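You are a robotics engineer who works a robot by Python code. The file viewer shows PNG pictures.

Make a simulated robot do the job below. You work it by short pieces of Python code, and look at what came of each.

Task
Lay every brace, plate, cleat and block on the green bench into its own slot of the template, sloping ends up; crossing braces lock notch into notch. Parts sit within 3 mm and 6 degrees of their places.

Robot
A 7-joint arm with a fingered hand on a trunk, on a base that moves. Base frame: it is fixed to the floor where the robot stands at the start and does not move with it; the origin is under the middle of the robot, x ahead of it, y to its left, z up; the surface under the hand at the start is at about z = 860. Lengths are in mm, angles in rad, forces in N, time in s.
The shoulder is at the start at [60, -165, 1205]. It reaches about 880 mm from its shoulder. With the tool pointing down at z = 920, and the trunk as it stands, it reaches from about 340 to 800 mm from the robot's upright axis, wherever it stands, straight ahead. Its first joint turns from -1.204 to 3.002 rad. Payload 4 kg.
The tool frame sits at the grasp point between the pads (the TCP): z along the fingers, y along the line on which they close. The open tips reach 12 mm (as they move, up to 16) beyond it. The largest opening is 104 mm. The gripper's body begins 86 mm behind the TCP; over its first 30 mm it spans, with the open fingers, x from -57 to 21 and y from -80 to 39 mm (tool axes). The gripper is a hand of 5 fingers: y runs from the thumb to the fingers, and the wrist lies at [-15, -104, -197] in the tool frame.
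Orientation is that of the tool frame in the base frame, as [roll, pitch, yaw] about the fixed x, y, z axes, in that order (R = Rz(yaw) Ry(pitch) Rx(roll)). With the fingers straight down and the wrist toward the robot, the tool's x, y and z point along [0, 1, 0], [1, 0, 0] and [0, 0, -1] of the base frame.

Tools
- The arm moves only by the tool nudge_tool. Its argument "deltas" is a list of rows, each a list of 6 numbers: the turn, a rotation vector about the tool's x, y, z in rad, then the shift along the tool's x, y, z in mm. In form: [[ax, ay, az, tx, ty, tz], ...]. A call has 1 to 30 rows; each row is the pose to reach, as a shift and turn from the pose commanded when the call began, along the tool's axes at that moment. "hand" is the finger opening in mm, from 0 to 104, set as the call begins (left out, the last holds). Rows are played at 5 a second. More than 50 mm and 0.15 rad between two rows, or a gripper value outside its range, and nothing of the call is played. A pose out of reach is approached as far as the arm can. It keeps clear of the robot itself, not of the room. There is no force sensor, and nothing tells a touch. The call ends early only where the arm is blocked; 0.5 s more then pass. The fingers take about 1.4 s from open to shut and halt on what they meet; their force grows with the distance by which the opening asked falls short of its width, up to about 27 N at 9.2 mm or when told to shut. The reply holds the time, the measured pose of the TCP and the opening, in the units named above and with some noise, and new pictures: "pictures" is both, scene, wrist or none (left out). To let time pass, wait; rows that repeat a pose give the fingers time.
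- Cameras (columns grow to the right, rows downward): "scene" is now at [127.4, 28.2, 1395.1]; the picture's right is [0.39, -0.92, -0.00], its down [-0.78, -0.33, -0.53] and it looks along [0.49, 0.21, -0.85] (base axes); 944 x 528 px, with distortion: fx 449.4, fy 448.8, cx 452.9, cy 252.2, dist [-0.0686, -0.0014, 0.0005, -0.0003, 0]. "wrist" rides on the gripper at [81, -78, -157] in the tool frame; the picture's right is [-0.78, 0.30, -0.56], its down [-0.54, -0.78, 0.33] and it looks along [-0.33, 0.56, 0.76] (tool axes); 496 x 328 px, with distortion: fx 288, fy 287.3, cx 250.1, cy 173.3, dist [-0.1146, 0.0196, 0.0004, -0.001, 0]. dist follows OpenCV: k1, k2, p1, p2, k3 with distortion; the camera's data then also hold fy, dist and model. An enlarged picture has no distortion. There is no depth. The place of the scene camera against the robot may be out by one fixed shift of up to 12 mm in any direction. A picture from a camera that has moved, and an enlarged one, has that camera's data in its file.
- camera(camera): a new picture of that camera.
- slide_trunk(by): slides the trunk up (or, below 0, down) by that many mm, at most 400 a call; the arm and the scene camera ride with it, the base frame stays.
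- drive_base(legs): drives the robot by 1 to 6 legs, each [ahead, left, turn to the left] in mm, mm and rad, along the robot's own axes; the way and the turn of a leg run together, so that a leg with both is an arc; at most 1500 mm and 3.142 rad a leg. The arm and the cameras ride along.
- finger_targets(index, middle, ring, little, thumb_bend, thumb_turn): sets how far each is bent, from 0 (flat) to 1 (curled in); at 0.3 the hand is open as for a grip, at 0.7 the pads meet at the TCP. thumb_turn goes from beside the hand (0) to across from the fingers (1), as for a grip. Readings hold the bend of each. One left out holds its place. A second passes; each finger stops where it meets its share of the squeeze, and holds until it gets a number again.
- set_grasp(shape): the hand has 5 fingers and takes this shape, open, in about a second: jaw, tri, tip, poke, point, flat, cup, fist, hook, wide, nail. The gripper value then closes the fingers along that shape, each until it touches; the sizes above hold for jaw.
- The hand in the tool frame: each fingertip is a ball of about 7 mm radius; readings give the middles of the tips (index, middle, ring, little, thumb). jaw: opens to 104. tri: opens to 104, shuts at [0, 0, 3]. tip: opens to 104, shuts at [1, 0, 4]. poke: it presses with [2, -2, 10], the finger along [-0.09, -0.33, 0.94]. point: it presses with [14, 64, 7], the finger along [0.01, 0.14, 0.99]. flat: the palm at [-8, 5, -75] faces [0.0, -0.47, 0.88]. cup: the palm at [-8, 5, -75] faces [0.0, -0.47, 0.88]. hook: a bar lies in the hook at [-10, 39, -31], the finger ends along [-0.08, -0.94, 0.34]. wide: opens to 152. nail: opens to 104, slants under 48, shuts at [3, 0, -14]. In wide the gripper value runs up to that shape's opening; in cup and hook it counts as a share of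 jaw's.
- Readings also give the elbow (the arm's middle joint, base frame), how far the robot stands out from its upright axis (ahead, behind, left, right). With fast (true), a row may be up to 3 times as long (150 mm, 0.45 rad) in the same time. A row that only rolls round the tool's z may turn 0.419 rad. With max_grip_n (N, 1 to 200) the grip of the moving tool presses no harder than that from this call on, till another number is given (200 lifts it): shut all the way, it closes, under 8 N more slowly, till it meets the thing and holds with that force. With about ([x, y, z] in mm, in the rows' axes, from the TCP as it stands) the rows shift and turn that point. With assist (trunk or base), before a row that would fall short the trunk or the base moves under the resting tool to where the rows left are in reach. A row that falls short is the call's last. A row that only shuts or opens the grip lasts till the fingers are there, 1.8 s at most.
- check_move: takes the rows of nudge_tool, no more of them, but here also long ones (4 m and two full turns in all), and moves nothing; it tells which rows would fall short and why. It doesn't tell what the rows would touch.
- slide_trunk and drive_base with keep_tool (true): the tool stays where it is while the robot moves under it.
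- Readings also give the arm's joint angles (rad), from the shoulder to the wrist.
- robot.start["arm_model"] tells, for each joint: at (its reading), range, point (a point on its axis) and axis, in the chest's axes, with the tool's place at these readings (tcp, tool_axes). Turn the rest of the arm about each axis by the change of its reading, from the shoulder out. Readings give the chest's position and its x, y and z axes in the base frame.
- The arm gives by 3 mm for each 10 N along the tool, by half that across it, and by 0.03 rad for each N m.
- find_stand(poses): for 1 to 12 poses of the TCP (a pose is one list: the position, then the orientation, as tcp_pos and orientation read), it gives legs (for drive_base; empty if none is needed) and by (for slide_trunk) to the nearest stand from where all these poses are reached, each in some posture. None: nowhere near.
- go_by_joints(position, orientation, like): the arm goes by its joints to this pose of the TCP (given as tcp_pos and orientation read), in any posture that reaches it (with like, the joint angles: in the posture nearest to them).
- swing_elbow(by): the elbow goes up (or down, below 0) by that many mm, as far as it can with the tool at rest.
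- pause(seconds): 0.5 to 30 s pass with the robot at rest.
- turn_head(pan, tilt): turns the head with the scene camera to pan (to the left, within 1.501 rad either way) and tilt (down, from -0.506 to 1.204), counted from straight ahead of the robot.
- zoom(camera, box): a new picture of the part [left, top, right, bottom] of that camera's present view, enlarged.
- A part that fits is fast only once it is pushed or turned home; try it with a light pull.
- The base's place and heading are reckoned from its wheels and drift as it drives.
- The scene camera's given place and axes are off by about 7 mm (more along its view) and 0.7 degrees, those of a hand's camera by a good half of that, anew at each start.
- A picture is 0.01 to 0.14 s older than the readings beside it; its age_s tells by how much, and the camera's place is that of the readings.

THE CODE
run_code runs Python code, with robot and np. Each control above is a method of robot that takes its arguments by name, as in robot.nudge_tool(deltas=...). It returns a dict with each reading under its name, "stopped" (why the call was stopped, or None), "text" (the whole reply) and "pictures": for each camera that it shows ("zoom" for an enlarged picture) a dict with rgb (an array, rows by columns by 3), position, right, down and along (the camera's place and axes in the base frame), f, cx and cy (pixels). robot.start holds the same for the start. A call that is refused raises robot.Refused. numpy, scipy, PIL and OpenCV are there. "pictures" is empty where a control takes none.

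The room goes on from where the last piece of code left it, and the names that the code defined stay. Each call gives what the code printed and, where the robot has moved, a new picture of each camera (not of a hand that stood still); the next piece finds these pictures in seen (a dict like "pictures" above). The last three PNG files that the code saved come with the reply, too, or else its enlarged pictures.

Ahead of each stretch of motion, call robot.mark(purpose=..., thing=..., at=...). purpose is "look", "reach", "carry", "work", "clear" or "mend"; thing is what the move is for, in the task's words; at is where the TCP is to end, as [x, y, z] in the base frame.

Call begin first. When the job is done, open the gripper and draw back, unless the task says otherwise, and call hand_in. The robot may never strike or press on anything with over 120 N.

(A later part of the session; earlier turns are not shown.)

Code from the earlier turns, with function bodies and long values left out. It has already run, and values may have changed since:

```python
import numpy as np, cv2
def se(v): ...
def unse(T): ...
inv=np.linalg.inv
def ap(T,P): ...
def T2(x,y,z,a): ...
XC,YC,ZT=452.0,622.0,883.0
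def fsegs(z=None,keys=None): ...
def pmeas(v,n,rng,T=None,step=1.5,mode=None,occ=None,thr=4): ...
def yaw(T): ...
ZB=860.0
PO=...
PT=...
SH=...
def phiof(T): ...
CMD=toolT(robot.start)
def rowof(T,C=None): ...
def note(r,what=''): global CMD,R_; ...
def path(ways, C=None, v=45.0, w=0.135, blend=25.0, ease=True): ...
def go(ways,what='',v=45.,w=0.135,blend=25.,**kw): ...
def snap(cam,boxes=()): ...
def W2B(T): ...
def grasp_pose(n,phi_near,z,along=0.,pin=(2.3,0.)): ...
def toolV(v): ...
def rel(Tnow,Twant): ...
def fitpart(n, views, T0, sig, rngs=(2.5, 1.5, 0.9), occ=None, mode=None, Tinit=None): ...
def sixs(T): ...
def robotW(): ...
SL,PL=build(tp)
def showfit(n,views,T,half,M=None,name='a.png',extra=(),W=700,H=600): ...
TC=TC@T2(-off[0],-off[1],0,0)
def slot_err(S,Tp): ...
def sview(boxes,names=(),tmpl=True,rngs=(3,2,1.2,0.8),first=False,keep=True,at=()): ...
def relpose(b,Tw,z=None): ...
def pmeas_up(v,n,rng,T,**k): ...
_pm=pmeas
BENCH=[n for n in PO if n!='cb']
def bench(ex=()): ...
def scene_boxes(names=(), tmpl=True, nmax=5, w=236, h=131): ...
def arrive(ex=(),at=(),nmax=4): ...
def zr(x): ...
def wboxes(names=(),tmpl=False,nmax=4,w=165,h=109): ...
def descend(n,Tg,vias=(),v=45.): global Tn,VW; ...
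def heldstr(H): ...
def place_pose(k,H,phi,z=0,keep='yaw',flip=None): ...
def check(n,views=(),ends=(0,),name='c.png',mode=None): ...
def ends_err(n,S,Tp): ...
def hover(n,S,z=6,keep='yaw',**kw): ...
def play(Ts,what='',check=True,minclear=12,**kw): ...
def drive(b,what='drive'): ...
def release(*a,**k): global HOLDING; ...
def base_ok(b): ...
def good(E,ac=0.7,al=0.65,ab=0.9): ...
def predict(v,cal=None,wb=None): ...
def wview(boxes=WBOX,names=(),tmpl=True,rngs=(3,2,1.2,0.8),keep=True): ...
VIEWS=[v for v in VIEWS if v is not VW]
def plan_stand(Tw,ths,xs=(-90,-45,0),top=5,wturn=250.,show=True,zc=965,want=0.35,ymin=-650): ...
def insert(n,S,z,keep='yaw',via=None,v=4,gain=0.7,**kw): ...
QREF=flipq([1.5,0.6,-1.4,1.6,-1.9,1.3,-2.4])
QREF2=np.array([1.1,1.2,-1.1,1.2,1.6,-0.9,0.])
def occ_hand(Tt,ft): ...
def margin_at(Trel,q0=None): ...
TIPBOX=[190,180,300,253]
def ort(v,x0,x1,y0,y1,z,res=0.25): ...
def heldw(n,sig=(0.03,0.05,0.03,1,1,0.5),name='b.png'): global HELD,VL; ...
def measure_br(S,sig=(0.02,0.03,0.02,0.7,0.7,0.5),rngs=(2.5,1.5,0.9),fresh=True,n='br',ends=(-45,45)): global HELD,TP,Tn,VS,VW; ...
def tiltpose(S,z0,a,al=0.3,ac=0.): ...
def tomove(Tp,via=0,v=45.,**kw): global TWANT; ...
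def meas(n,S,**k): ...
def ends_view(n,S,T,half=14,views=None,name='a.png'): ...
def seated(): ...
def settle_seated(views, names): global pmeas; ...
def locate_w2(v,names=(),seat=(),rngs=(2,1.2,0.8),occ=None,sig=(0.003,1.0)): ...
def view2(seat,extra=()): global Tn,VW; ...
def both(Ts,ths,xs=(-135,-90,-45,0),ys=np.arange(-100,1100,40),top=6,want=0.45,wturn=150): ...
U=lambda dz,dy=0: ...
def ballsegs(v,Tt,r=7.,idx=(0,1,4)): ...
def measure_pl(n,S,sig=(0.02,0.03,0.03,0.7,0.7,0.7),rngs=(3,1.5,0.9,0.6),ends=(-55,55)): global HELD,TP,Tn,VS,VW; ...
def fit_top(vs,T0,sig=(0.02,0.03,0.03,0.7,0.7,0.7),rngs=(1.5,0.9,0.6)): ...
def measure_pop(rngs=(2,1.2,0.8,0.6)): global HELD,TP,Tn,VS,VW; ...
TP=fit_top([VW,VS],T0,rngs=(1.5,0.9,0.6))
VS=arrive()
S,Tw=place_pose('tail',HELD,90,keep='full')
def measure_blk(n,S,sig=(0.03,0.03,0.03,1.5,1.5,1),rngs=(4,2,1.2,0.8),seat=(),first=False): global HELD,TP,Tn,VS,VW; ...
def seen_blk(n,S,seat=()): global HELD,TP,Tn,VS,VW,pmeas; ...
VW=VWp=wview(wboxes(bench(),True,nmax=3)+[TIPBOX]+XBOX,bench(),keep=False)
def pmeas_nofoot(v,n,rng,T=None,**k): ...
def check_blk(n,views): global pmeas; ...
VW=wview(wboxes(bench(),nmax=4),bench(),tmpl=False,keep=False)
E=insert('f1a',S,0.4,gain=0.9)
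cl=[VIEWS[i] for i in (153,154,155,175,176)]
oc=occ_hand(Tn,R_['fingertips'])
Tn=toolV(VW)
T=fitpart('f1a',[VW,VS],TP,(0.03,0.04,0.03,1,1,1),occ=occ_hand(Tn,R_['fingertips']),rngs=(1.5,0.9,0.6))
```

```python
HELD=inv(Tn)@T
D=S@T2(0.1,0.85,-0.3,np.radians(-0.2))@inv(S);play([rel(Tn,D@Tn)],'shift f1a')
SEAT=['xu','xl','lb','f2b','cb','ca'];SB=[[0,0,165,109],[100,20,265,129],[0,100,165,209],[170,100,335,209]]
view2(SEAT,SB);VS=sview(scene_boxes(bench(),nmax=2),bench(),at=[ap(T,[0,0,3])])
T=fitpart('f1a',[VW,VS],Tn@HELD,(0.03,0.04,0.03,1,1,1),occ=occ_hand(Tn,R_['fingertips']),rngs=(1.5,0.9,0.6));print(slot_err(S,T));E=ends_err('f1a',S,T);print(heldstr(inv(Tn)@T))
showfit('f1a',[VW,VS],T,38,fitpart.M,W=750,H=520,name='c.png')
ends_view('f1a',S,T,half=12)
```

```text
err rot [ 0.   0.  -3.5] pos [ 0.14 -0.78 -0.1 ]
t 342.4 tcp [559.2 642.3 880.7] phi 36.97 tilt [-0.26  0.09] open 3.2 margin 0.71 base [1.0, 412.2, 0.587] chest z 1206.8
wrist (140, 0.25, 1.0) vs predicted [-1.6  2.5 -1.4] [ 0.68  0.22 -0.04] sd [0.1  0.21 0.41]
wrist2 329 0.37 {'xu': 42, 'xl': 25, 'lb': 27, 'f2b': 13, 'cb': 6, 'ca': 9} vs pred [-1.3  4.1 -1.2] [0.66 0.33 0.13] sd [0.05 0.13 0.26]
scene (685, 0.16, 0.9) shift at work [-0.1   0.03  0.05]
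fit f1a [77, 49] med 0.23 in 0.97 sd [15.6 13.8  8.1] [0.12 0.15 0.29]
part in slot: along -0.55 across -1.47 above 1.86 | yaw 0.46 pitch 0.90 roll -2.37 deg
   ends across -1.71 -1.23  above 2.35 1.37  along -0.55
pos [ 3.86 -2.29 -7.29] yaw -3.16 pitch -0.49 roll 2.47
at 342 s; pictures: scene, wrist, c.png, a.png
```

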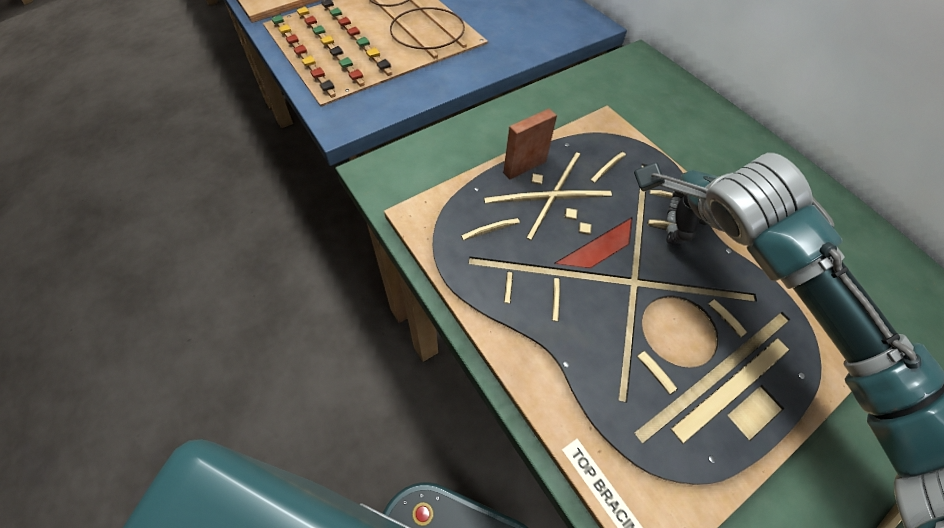

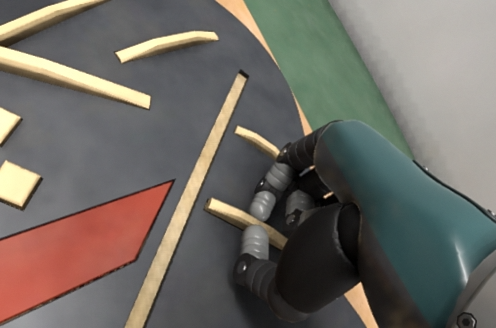

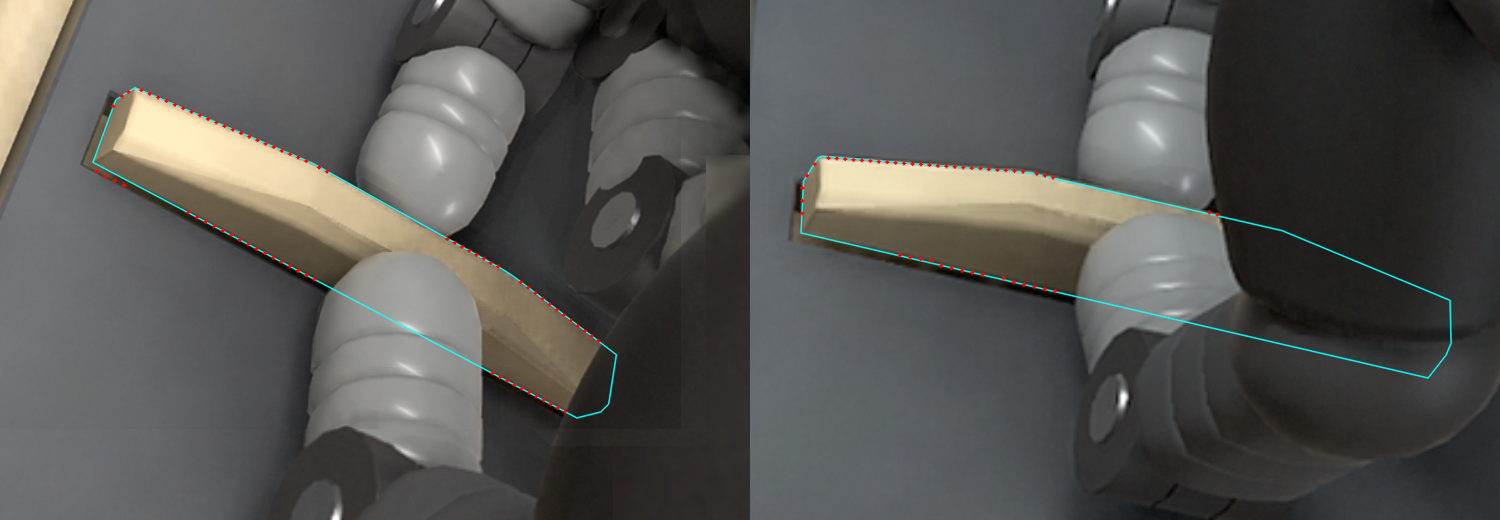

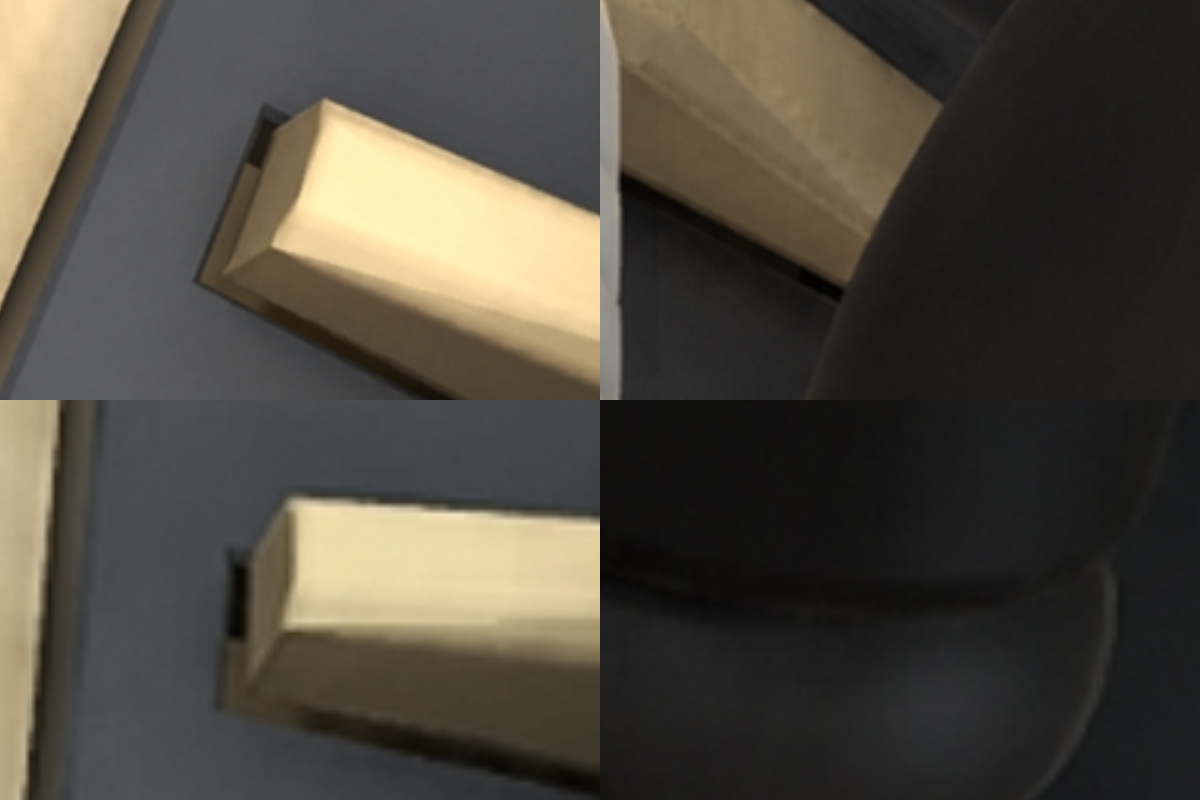

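```python
HELD=inv(Tn)@T
D=S@T2(0.15,0.9,-0.5,0)@inv(S);play([rel(Tn,D@Tn)],'shift f1a')
view2(SEAT,SB);VS=sview(scene_boxes(bench(),nmax=2),bench(),at=[ap(T,[0,0,3])])
T=fitpart('f1a',[VW,VS],Tn@HELD,(0.03,0.04,0.03,1,1,1),occ=occ_hand(Tn,R_['fingertips']),rngs=(1.5,0.9,0.6));print(slot_err(S,T));E=ends_err('f1a',S,T);print(heldstr(inv(Tn)@T))
showfit('f1a',[VW,VS],T,38,fitpart.M,W=750,H=520,name='c.png')
ends_view('f1a',S,T,half=12)
```

```text
err rot [-3.2 -8.   0. ] pos [-0.14 -0.08  0.7 ]
t 343.1 tcp [560.  642.6 879.5] phi 36.97 tilt [ 0.16 -0.16] open 3.0 margin 0.71 base [1.0, 412.2, 0.587] chest z 1206.8
wrist (138, 0.19, 0.95) vs predicted [-1.1 -0.5  0.3] [-1.06 -2.4   0.66] sd [0.15 0.26 0.54]
wrist2 319 0.19 {'xu': 41, 'xl': 22, 'lb': 27, 'f2b': 12, 'cb': 5, 'ca': 8} vs pred [-2.6  0.7 -0.1] [-0.92 -1.81  0.29] sd [0.04 0.17 0.25]
scene (684, 0.17, 0.91) shift at work [-0.09  0.04 -0.02]
fit f1a [77, 53] med 0.30 in 0.98 sd [13.2 12.3  8. ] [0.11 0.15 0.25]
part in slot: along -0.21 across 0.11 above -0.19 | yaw -0.27 pitch 0.01 roll -4.57 deg
   ends across 0.26 -0.03  above -0.19 -0.19  along -0.21
pos [ 3.46 -2.34 -6.08] yaw -2.44 pitch -0.01 roll 4.70
at 343 s; pictures: scene, wrist, c.png, a.png
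```

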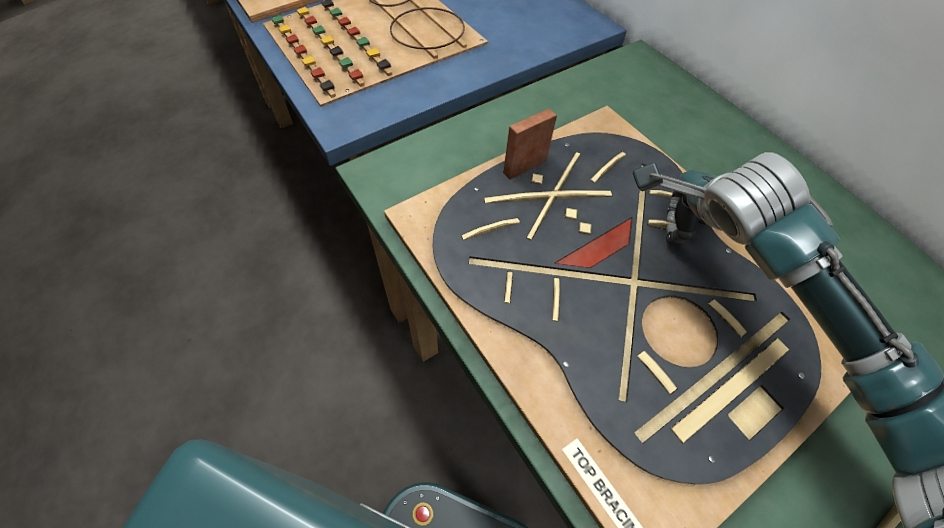

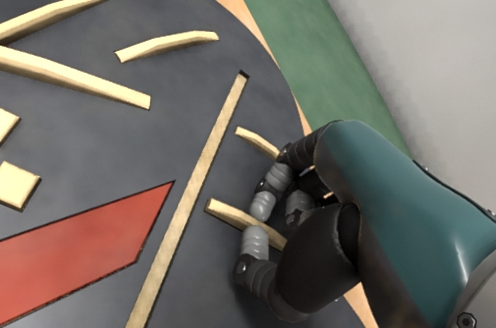

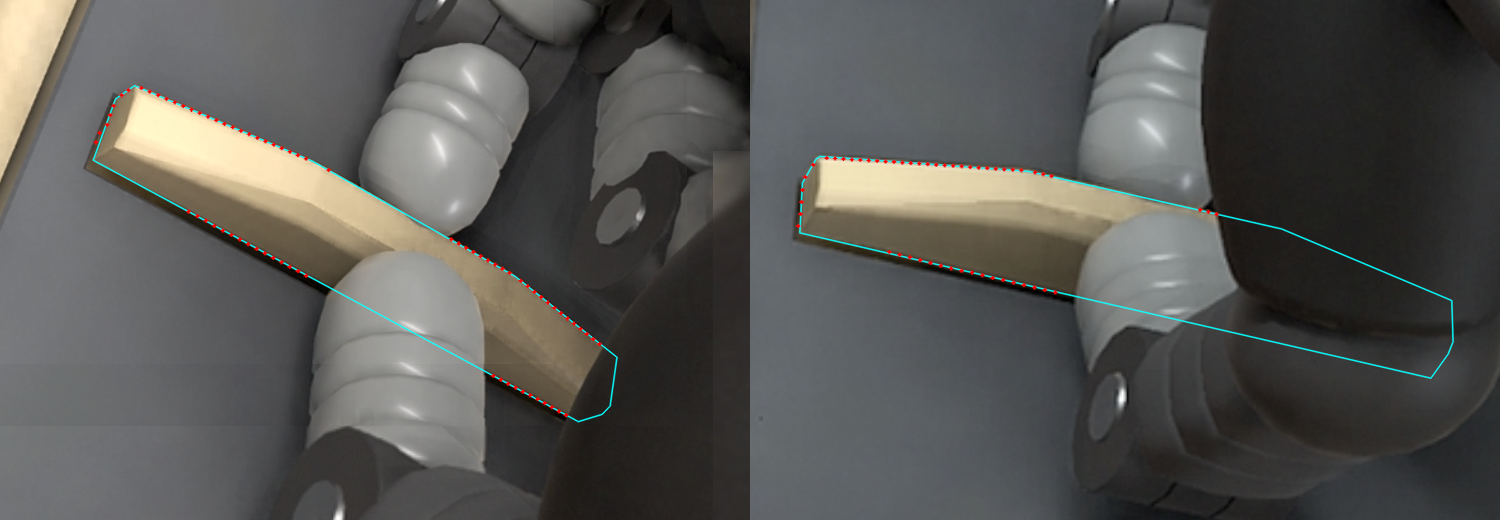

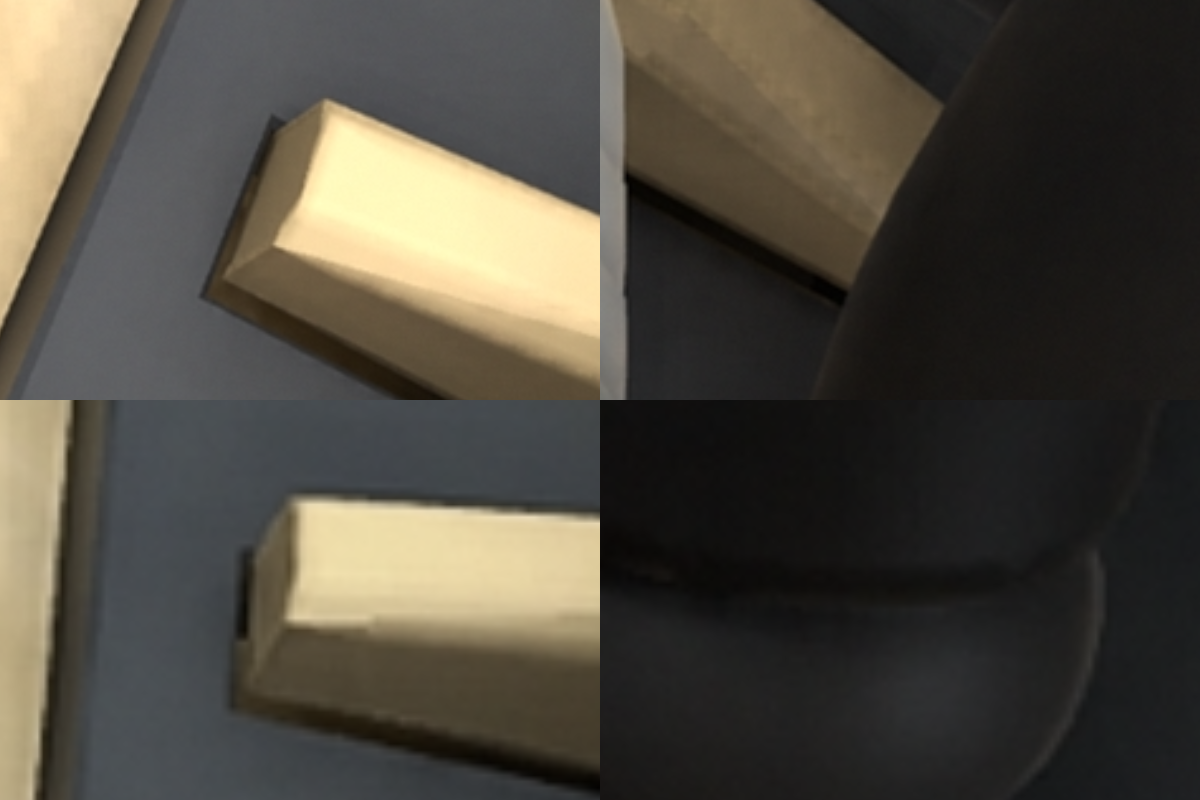

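```python
T=release('f1a','f1F',S,14)
print(PO['XL'][:3,3],np.degrees(yaw(PO['XL'])),PO['XU'][:3,3],np.degrees(yaw(PO['XU'])),SL['XA'],SL['XB'])
Tg_=grasp_pose('XL',-2,ZB+13.3,along=0,pin=(0,0));print(Tg_[:3,3],np.degrees(phiof(Tg_)))
Hn=inv(Tg_)@PO['XL'];S_,Tw_=place_pose('XA',Hn,-49);print(Tw_[:3,3],np.degrees(phiof(Tw_)),'part x heading',np.degrees(yaw(S_)))
print(robotW())
o=plan_stand(Tg_,[-30,-20,-10,0,10,20],xs=(-225,-180,-135,-90,-45,0),top=8,wturn=150)
o2=plan_stand(Tw_,[-30,-20,-10,0,10],xs=(-225,-180,-135,-90,-45,0),top=8,wturn=150)
o3=both([Tg_,Tw_],[-40,-30,-20,-10,0],xs=(-225,-180,-135,-90,-45,0),ys=np.arange(400,800,40),top=8,want=0.5)
```

```text
err rot [-0. -0.  0.] pos [ 0.06  0.42 -0.1 ]
t 344.6 tcp [560.3 642.9 879.6] phi 36.97 tilt [ 0.16 -0.16] open 13.9 margin 0.71 base [1.0, 412.2, 0.587] chest z 1206.8
wrist (126, 0.15, 1.0) vs predicted [ 0.6 -0.3  0.8] [-0.96 -0.74  0.65] sd [0.11 0.65 0.47]
fit f1a [61] med 0.16 in 1.00 sd [19.  10.   4.4] [0.24 0.23 0.49]
f1a part in slot: along -0.03 across 0.06 above 0.74 | yaw -0.06 pitch 0.28 roll 0.46 deg
[244.52  27.55 858.18] 88.00842685061536 [652.14 237.69 858.18] 179.92381376962467 [np.float64(480.44322581978514), np.float64(649.6747952698181), np.float64(0.7156090973328866), np.float64(390.33395732961384), np.float64(9.262127882632301)] [np.float64(435.19215536584244), np.float64(649.6747952698181), np.float64(-0.7156090973328866), np.float64(390.33395732961384), np.float64(11.754851913397035)]
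[244.52  27.55 871.48] -1.9915731493846378
[480.44 649.67 896.57] -48.99861894165907 part x heading 41.00138105834094
[ 16.37 422.42   0.61]
201 [  0.   477.55] -20 [ 383.68 -339.23   18.01] 0.35
226 [-45.   477.55] -20 [ 425.97 -323.84   18.01] 0.43
227 [  0.   477.55] -30 [ 436.76 -267.45   28.01] 0.41
231 [-45.   427.55] -30 [ 450.73 -201.65   28.01] 0.36
237 [-90.   477.55] -10 [ 407.58 -385.08    8.01] 0.43
243 [-135.    427.55] 0 [ 379.52 -400.     -1.99] 0.38
247 [  0.   577.55] 0 [ 244.52 -550.     -1.99] 0.38
250 [  0.   527.55] -20 [ 400.78 -386.22   18.01] 0.37
269 [-135.    549.67] 10 [623.46  -8.39 -59.  ] 0.35
280 [-135.    499.67] 10 [632.14  40.85 -59.  ] 0.33
291 [  0.   499.67] 10 [499.19  64.29 -59.  ] 0.29
292 [-90.   549.67] 10 [579.14  -0.58 -59.  ] 0.33
297 [-45.   499.67] 10 [543.51  56.48 -59.  ] 0.3
298 [-135.    599.67] 10 [614.78 -57.63 -59.  ] 0.36
299 [-180.    549.67] 10 [667.77 -16.2  -59.  ] 0.38
300 [-90.   499.67] 10 [587.82  48.66 -59.  ] 0.31
571 [-180.  640.] 0 [(425, -612, -2), (660, 10, -49)] [0.5  0.43]
577 [-180.  720.] -10 [(538, -608, 8), (663, 45, -39)] [0.79 0.46]
630 [-135.  720.] -10 [(494, -616, 8), (618, 38, -39)] [0.82 0.43]
643 [-135.  680.] -10 [(487, -577, 8), (611, 77, -39)] [0.68 0.41]
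652 [-135.  640.] 0 [(380, -612, -2), (615, 10, -49)] [0.47 0.38]
652 [-180.  600.] 0 [(425, -572, -2), (660, 50, -49)] [0.43 0.38]
655 [-135.  600.] 0 [(380, -572, -2), (615, 50, -49)] [0.38 0.37]
687 [-90. 760.] -20 [(565, -574, 18), (574, 91, -29)] [0.72 0.42]
at 345 s; pictures: scene, wrist, b.png
```

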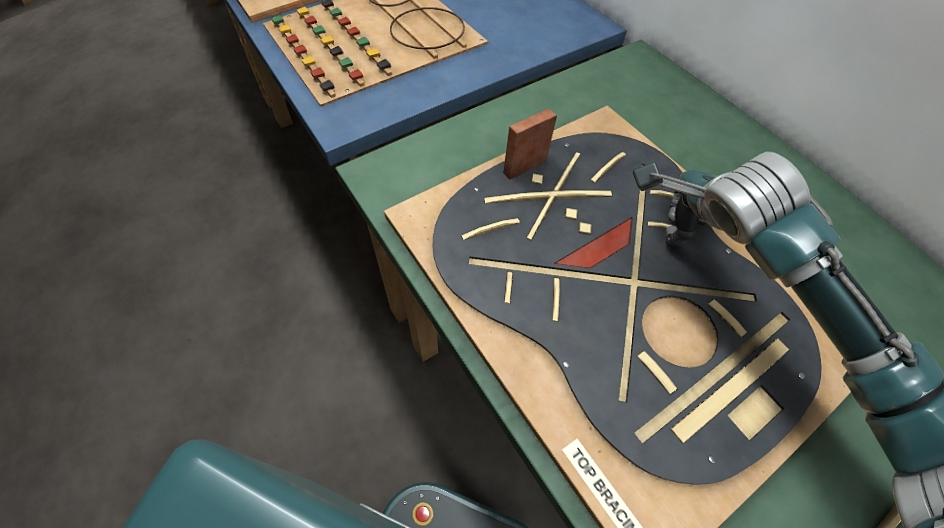

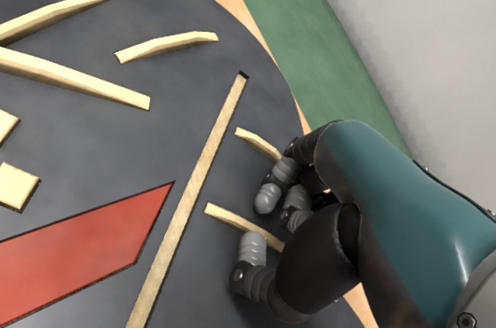

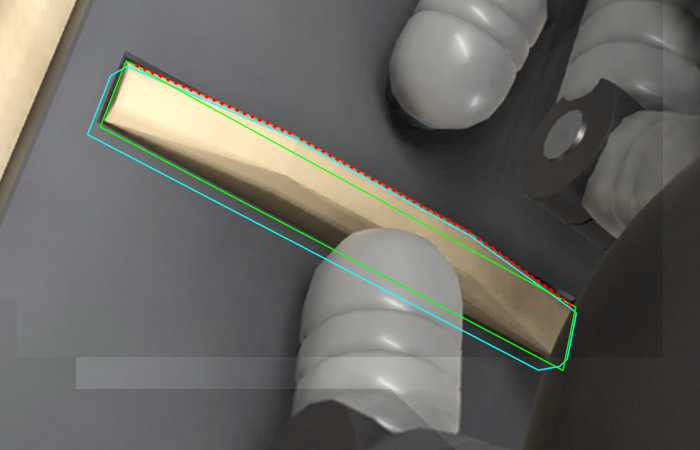

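```python
def sight_stands(S,Tw,ths,xs,ys,top=10,mmin=0.2):
    out=[]
    for th in np.radians(ths):
        for bx in xs:
            for by in ys:
                b=np.array([bx,by,th]);Tr=inv(T2(bx,by,0,th))@Tw;x,y=Tr[:2,3];ph=np.degrees(phiof(Tr))
                if not(300<x<800 and -500<y<260 and -100<ph<130) or not base_ok(b): continue
                m,q=margin_at(Tr,QREF if y>-350 else QREF2)
                if m<mmin: continue
                Tu=Tr.copy();Tu[2,3]+=70;mu=margin_at(Tu,q)[0]
                c=ap(inv(S)@T2(bx,by,0,th),[127,28,1405]);out.append((np.degrees(np.arctan2(c[1],c[2])),b,(round(x),round(y),round(ph)),round(m,2),round(mu,2)))
    out.sort(key=lambda a:abs(a[0]))
    for o in out[:top]: print(round(o[0]),o[1][:2],round(np.degrees(o[1][2])),*o[2:])
    return out
o4=sight_stands(S_,Tw_,[0,5,10,15,20,25],(-90,-45,0,20),np.arange(300,620,40),top=16,mmin=0.22)
```

```text
7 [ 20. 340.] 25 (548, 86, -74) 0.23 0.23
8 [  0. 340.] 25 (566, 78, -74) 0.23 0.23
9 [ 20. 380.] 20 (525, 96, -69) 0.24 0.26
10 [ 20. 380.] 25 (531, 50, -74) 0.26 0.28
10 [  0. 380.] 20 (544, 89, -69) 0.24 0.25
11 [ 20. 420.] 15 (504, 103, -64) 0.25 0.28
11 [-45. 340.] 25 (607, 59, -74) 0.24 0.22
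11 [  0. 380.] 25 (549, 41, -74) 0.26 0.28
12 [ 20. 420.] 20 (511, 58, -69) 0.27 0.3
12 [  0. 420.] 15 (524, 98, -64) 0.26 0.28
13 [ 20. 460.] 10 (486, 107, -59) 0.26 0.28
13 [ 20. 420.] 25 (514, 14, -74) 0.27 0.31
13 [-45. 380.] 20 (586, 74, -69) 0.25 0.25
13 [  0. 420.] 20 (530, 52, -69) 0.27 0.3
14 [ 20. 460.] 15 (494, 64, -64) 0.28 0.32
14 [  0. 460.] 10 (506, 103, -59) 0.27 0.29
at 345 s; pictures: none, as the robot has not moved
```

```python
XBOX=[]
Tg_=grasp_pose('XL',-2,ZB+13.4,along=0.5,pin=(0,0))@T2(0,0.6,0,0)@se([-0.03,0,0,0,0,0])
BN=np.array([-45,477,np.radians(-20)])
play([T2(0,0,z,0)@CMD for z in (5,22,50,72)],'up f1a')
robot.mark(purpose='reach',thing='brace',at=zr(W2B(Tg_)[:3,3]))
note(robot.set_grasp(shape='tri'),'tri')
go([relpose(BN,Tg_,975)],'away',hand=18)
T=check('f1a',[VWp])
```

```text
err rot [-0. -0.  0.] pos [ 0.7  1.4 -0. ]
t 345.8 tcp [561.  644.3 951.6] phi 36.97 tilt [ 0.16 -0.16] open 13.9 margin 0.56 base [1.0, 412.2, 0.587] chest z 1206.7
err rot [-1.6  5.   0.1] pos [ 0.13 -3.17 -1.5 ]
t 348.9 tcp [532.5 377.2 976.5] phi 51.63 tilt [-0.17  0.25] open 19.8 margin 0.32 base [1.0, 412.2, 0.587] chest z 1208.9
scene (787, 0.16, 0.92) shift at work [-0.03  0.09 -0.1 ]
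fit f1a [40, 63] med 0.31 in 1.00 sd [21.7  9.5  6.9] [0.27 0.14 0.18]
f1a part in slot: along 0.10 across 1.09 above -1.88 | yaw -0.00 pitch -0.30 roll -1.61 deg
at 349 s; pictures: scene, wrist, c.png
```

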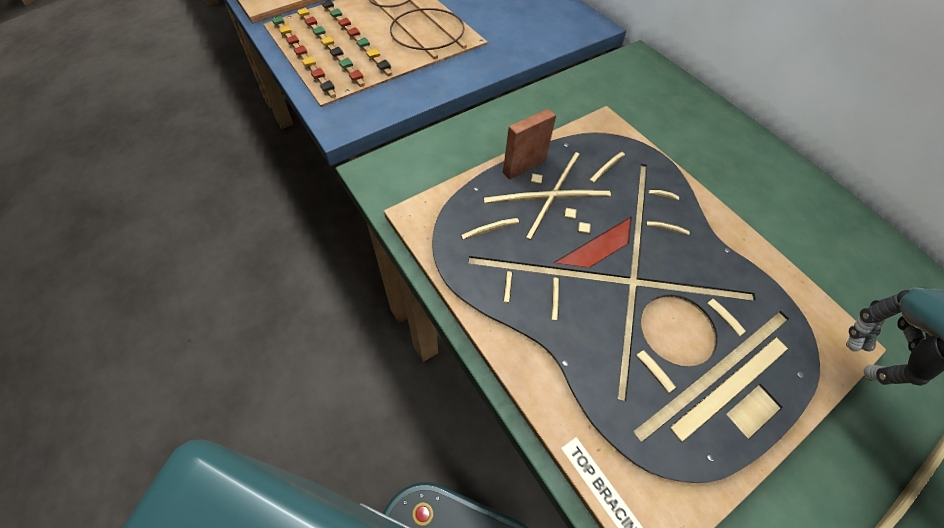

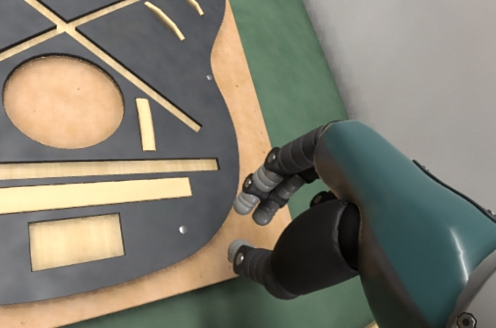

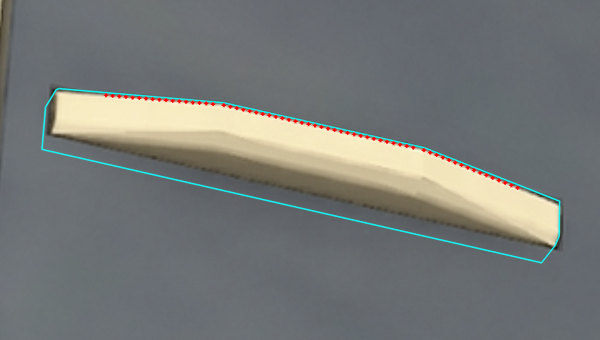

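```python
drive(BN);VS=arrive()
VW=wview(wboxes(bench(),True,nmax=5),bench(),keep=False);Tn=toolV(VW);print(sixs(inv(Tg_)@Tn))
showfit('XL',[VW],PO['XL'],210,W=900,H=600,name='b.png')
descend('XL',Tg_@T2(0,0,0.4,0));showfit('XL',[VW],PO['XL'],90,W=700,H=450);print(R_['fingertips'],heldstr(inv(Tn)@PO['XL']))
```

```text
t 351.8 tcp [217.3   9.  976.7] phi -3.88 tilt [0.06 0.46] open 17.8 margin 0.32 base [-56.8, 468.7, -0.383] chest z 1208.7
want [-45.   477.    -0.35] odo [-42.66 477.64  -0.36]
coarse [ 0.  8. 17.] 12719
scene (1368, 0.18, 0.98) shift at work [-0.62  0.71 -0.  ]
wrist (441, 0.12, 0.99) vs predicted [-0.8 -2.1 -0.6] [-0.35 -0.43 -0.13] sd [0.27 0.08 0.51]
rot(deg) [ 1.67  0.26 -0.28] pos [   3.71    5.99 -101.34]
err rot [ 3.1 -4.6  1.9] pos [-1.62 -0.66 -0.81]
t 353.1 tcp [213.3   4.3 875.6] phi -4.28 tilt [ 1.51 -0.17] open 17.8 margin 0.40 base [-56.8, 468.8, -0.383] chest z 1208.7
wrist (232, 0.14, 1.0) vs predicted [-0.4  0.5 -0.5] [-0.21  0.34  0.61] sd [0.74 0.33 0.68]
tool vs target rot(deg) [-0.   -0.03  0.04] pos [-0.57 -0.38 -0.01] tips [8.1, 16.3, 3.2] [-0.1, -17.1, 3.5]
[[8.1, 16.3, 3.2], [-9.2, 16.0, 4.3], [-25.2, -6.8, -56.0], [-35.4, -8.2, -61.7], [-0.1, -17.1, 3.5]] pos [ 0.07 -0.62 12.99] yaw -0.04 pitch -0.03 roll 1.72
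at 353 s; pictures: scene, wrist, b.png, a.png
```

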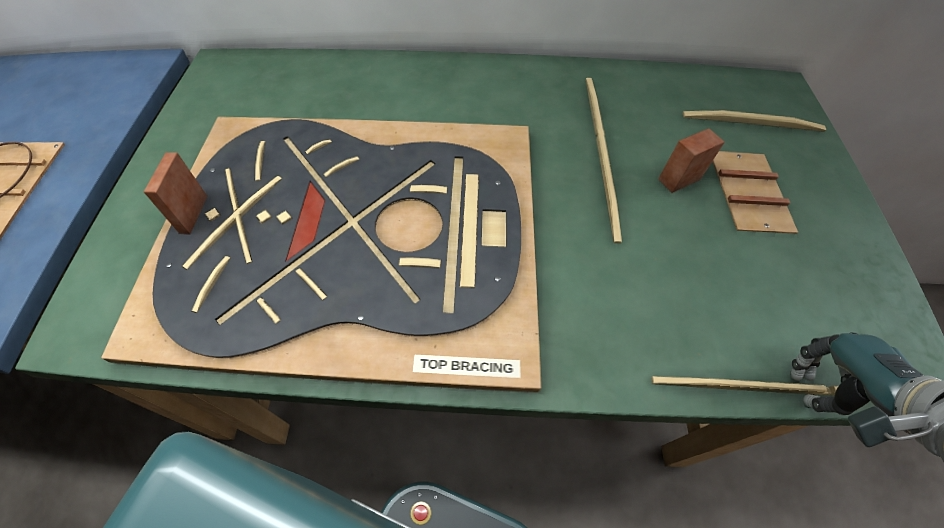

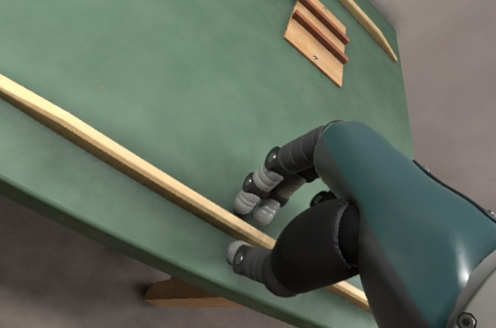

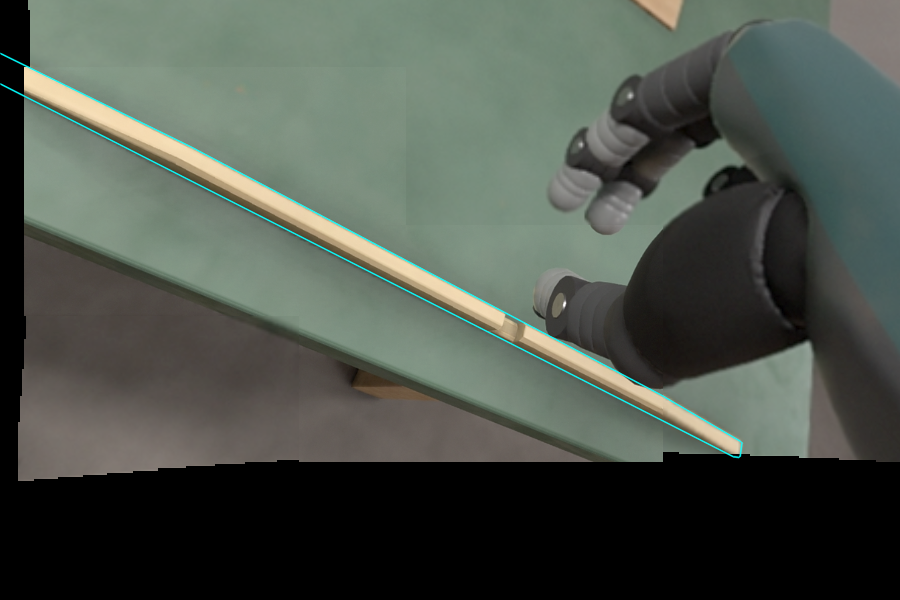

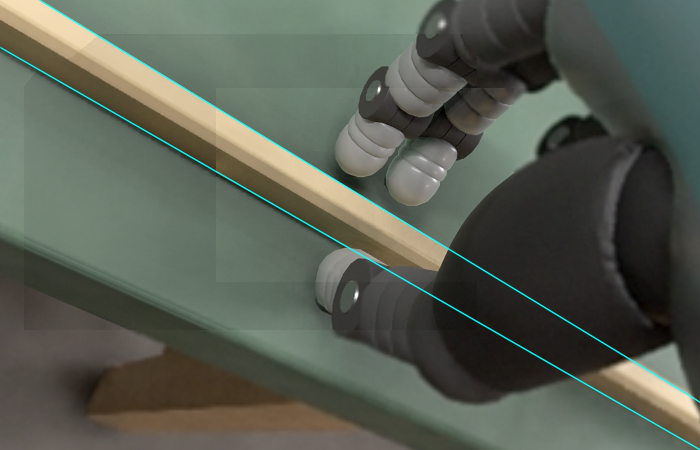

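```python
n='XL';XBOX=[[0,60,124,142],[100,130,224,212],[310,265,400,325]]
play([CMD]*4,'shut XL',hand=0,max_grip_n=7.5)
VW=wview(wboxes(bench([n]),nmax=2)+[TIPBOX]+XBOX,bench([n]),tmpl=False,keep=False);Tn=toolV(VW)
T=fitpart(n,[VW],PO[n],(0.02,0.002,0.06,0.5,3,0.2),occ=occ_hand(Tn,R_['fingertips']),rngs=(12,6,3,1.5,0.9));HELD=HELD0=inv(Tn)@T
print('moved',sixs(inv(PO[n])@T));print('held',heldstr(HELD),R_['fingertips'])
showfit(n,[VW],T,130,fitpart.M,W=800,H=520,name='b.png')
```

```text
err rot [-0. -0. -0.] pos [1.82 0.26 0.01]
t 354.8 tcp [213.7   6.1 875.6] phi -4.28 tilt [ 1.51 -0.17] open 4.5 margin 0.40 base [-56.8, 468.8, -0.383] chest z 1208.7
wrist (129, 0.09, 1.0) vs predicted [-0.7  0.1 -0.1] [ 0.    0.12 -0.19] sd [0.89 0.95 0.84]
fit XL [106] med 0.26 in 0.98 sd [6.5 1.8 1.2] [0.45 0.12 0.19]
moved rot(deg) [ 4.82 -0.01 -0.21] pos [ 0.08 -0.69  0.08]
held pos [-0.27 -0.17 13.18] yaw 0.12 pitch -0.03 roll 6.56 [[9.1, 9.6, 3.9], [-9.0, 9.8, 3.3], [-24.7, -7.0, -61.5], [-36.0, -6.9, -67.7], [0.3, -9.7, 3.3]]
at 355 s; pictures: scene, wrist, b.png
```

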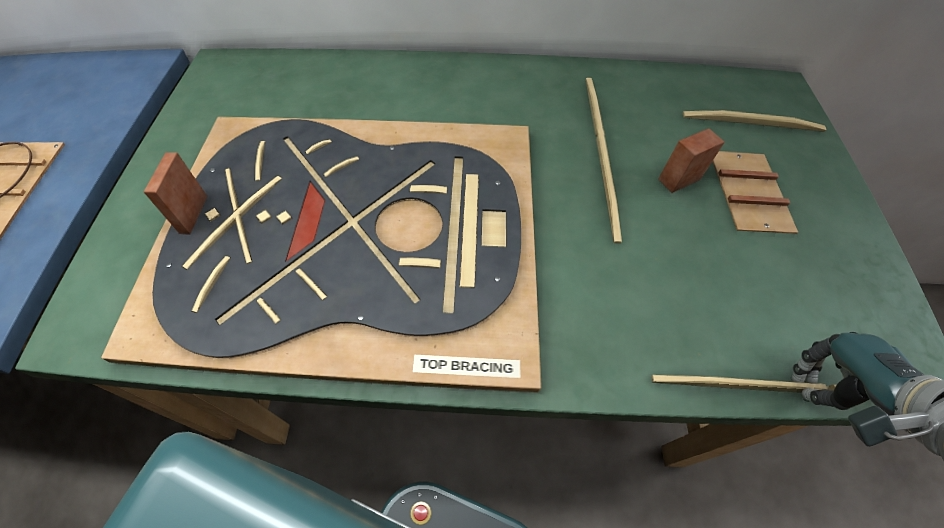

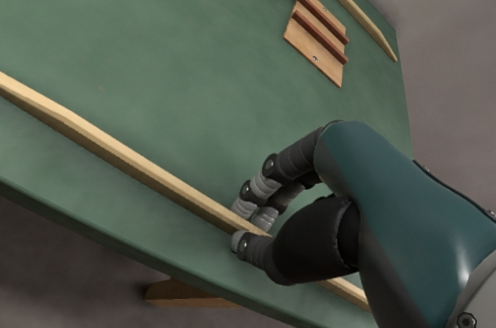

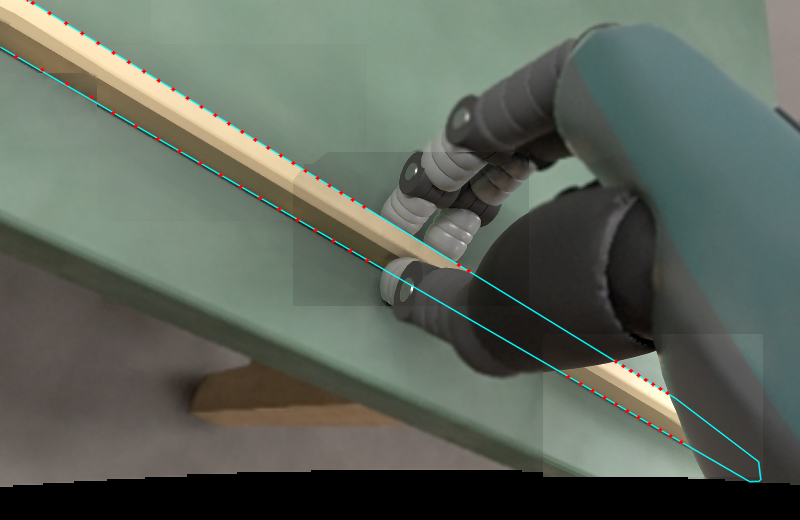

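```python
S,Tw=place_pose('XA',HELD,-49);print(np.degrees(yaw(S)),np.degrees(phiof(Tw)))
bn=np.array([0,455,np.radians(12)])
HOLDING=LASTP='XL'
robot.mark(purpose='carry',thing='brace',at=zr(W2B(Tw)[:3,3]))
Twr=Tw@se([-0.05,0,0,0,0,0])
L_=[T2(0,0,z,0)@CMD for z in (3,10,22)]
Ts=L_+path([T2(0,0,72,0)@CMD,relpose(bn,Twr,945)],C=L_[-1],w=0.11)
print(robot.check_move(deltas=[rowof(T) for T in Ts])['text'][:200])
play(Ts,'carry XL');BENCH.remove('XL')
heldw('XL',sig=(0.05,0.03,0.03,0.5,1,0.5));print(R_['joint angles'])
for D in (T2(0,0,50,0),T2(12,12,50,0.05),T2(-12,-12,50,-0.05),se([-0.06,-0.04,0,0,0,50]),se([0.06,0.04,0,0,0,50])):
    print(robot.check_move(deltas=[rowof(CMD@se(unse(D)*f)) for f in (0.5,1)])['text'][:40].split('\n')[0])
```

```text
41.00138105834094 -48.88244388141803
every row is in reach
fingertips at the last pose, as now bent (base frame): [[461.0, 353.0, 941.0], [443.0, 351.0, 941.0], [425.0, 366.0, 1007.0], [414.0, 364.0, 1013.0], [449.0, 372.0, 942.0]]
err rot [ 1.6  2.  -0.8] pos [ 0.16 -0.09  0.2 ]
t 359.3 tcp [450.9 362.  944.8] phi -82.78 tilt [0.1 0.1] open 3.9 margin 0.02 base [-56.8, 468.8, -0.383] chest z 1210.5
fit XL [43] med 0.38 in 0.84 sd [20.  11.2  8.2] [0.5  0.39 0.45]
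held pos [-0.18 -0.8  13.28] yaw -1.27 pitch -1.36 roll 8.22 [9.1, 9.6, 3.9] [-9.0, 9.8, 3.3] [-0.3, -8.9, 3.4]
[1.485, -0.021, -1.672, 1.459, 1.117, -1.991, 2.489]
every row is in reach
every row is in reach
every row is in reach
every row is in reach
every row is in reach
at 359 s; pictures: scene, wrist, b.png
```

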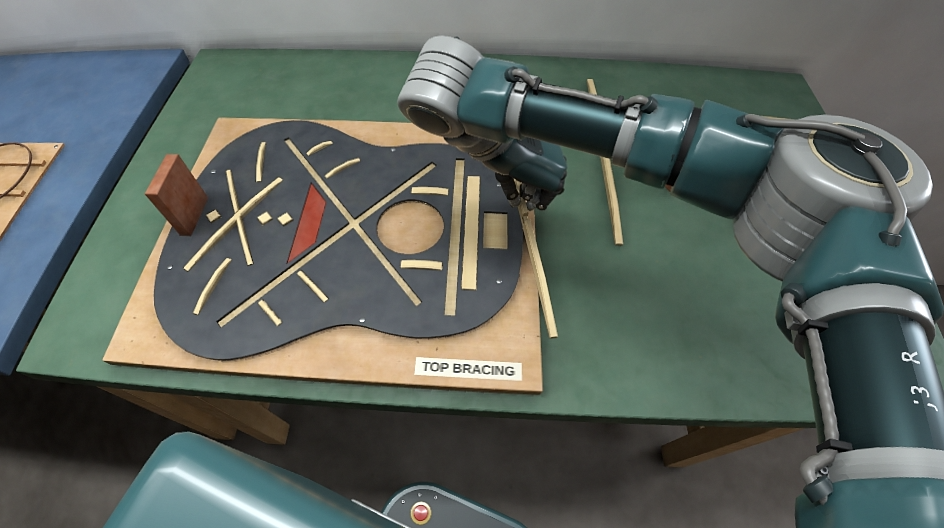

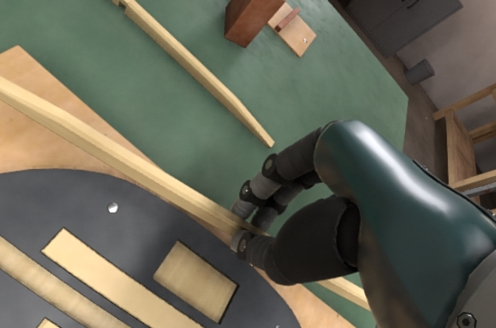

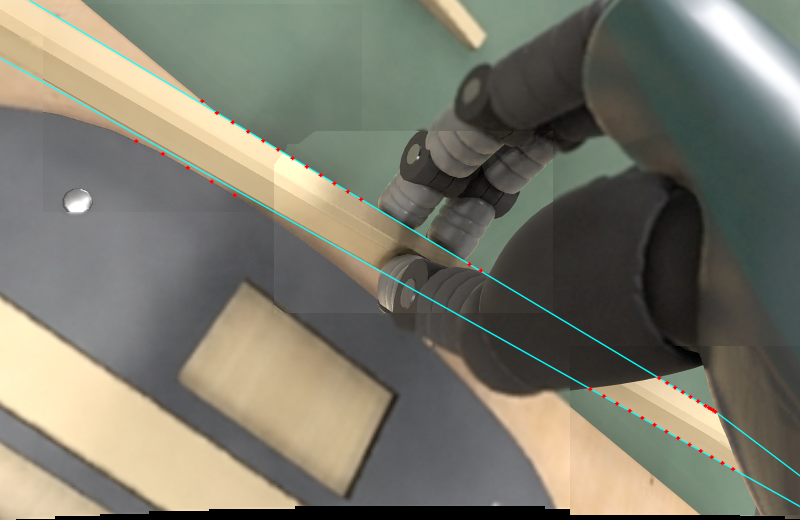

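```python
drive(bn)
def meas_long(n,S,first=False,sig=(0.04,0.02,0.02,0.7,0.7,0.5),rngs=(5,2.5,1.5,0.9),ends=(-160,-90,-20),seat=(),up=False,show=True):
    global VW,VS,Tn,HELD,TP,pmeas
    if first: VS=arrive()
    Tp=predict(snap('wrist'))@inv(TC)@HELD
    VS=sview(scene_boxes(bench(),nmax=3),bench(),at=[ap(Tp,[x,0,3]) for x in ends])
    VW=wview(wboxes(bench(),True,nmax=4)+[TIPBOX]+XBOX,bench(),keep=False);Tn=toolV(VW);oc=occ_hand(Tn,R_['fingertips'])
    if seat: locate_w2(VW,bench(),seat,occ=oc);Tn=toolV(VW)
    pmeas=pmeas_up if up else _pm
    try: TP=fitpart(n,[VW,VS],Tn@HELD,sig,occ=oc,rngs=rngs)
    finally: pmeas=_pm
    HELD=inv(Tn)@TP;print('held',heldstr(HELD));print(slot_err(S,TP));E=ends_err(n,S,TP)
    print('tips above template',[round(float(ap(Tn,R_['fingertips'][i])[2]-7-ZT),1) for i in (0,1,4)])
    if show: showfit(n,[VW,VS],TP,SH[PT[n]][1][0]*0.5,fitpart.M,W=800,H=700,name='c.png')
    return E
E=meas_long('XL',S,first=True,seat=['f1a','f2b','sha'])
```

```text
t 361.6 tcp [471.2 620.8 945.4] phi -50.98 tilt [-0.    0.19] open 3.9 margin 0.01 base [-18.7, 440.3, 0.171] chest z 1210.0
want [  0.   455.     0.21] odo [ -4.11 451.33   0.21]
coarse [ 3. -4. -7.] 6447
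scene (608, 0.14, 0.98) shift at work [-1.39  1.01 -0.02]
scene (582, 0.28, 0.94) shift at work [ 0.08  0.03 -0.08]
wrist (673, 0.32, 0.97) vs predicted [ 1.  -0.5  0.8] [ 0.42 -0.6   0.01] sd [0.08 0.05 0.15]
wrist2 855 0.27 {'XU': 131, 'tr': 128, 'neck': 87, 'f1a': 13, 'f2b': 10, 'sha': 1} vs pred [ 1.  -0.6  0.9] [ 0.44 -0.6   0.01] sd [0.07 0.04 0.13]
fit XL [96, 87] med 0.17 in 0.98 sd [6.2 2.  1.2] [0.19 0.16 0.31]
held pos [-0.15 -0.35 13.2 ] yaw -0.38 pitch 0.27 roll 6.10
part in slot: along -1.40 across -0.09 above 46.00 | yaw 0.28 pitch 0.21 roll 6.17 deg
   ends across -1.07 0.89  above 46.65 45.36  along -1.40
tips above template [48.3, 48.9, 48.8]
at 362 s; pictures: scene, wrist, c.png
```

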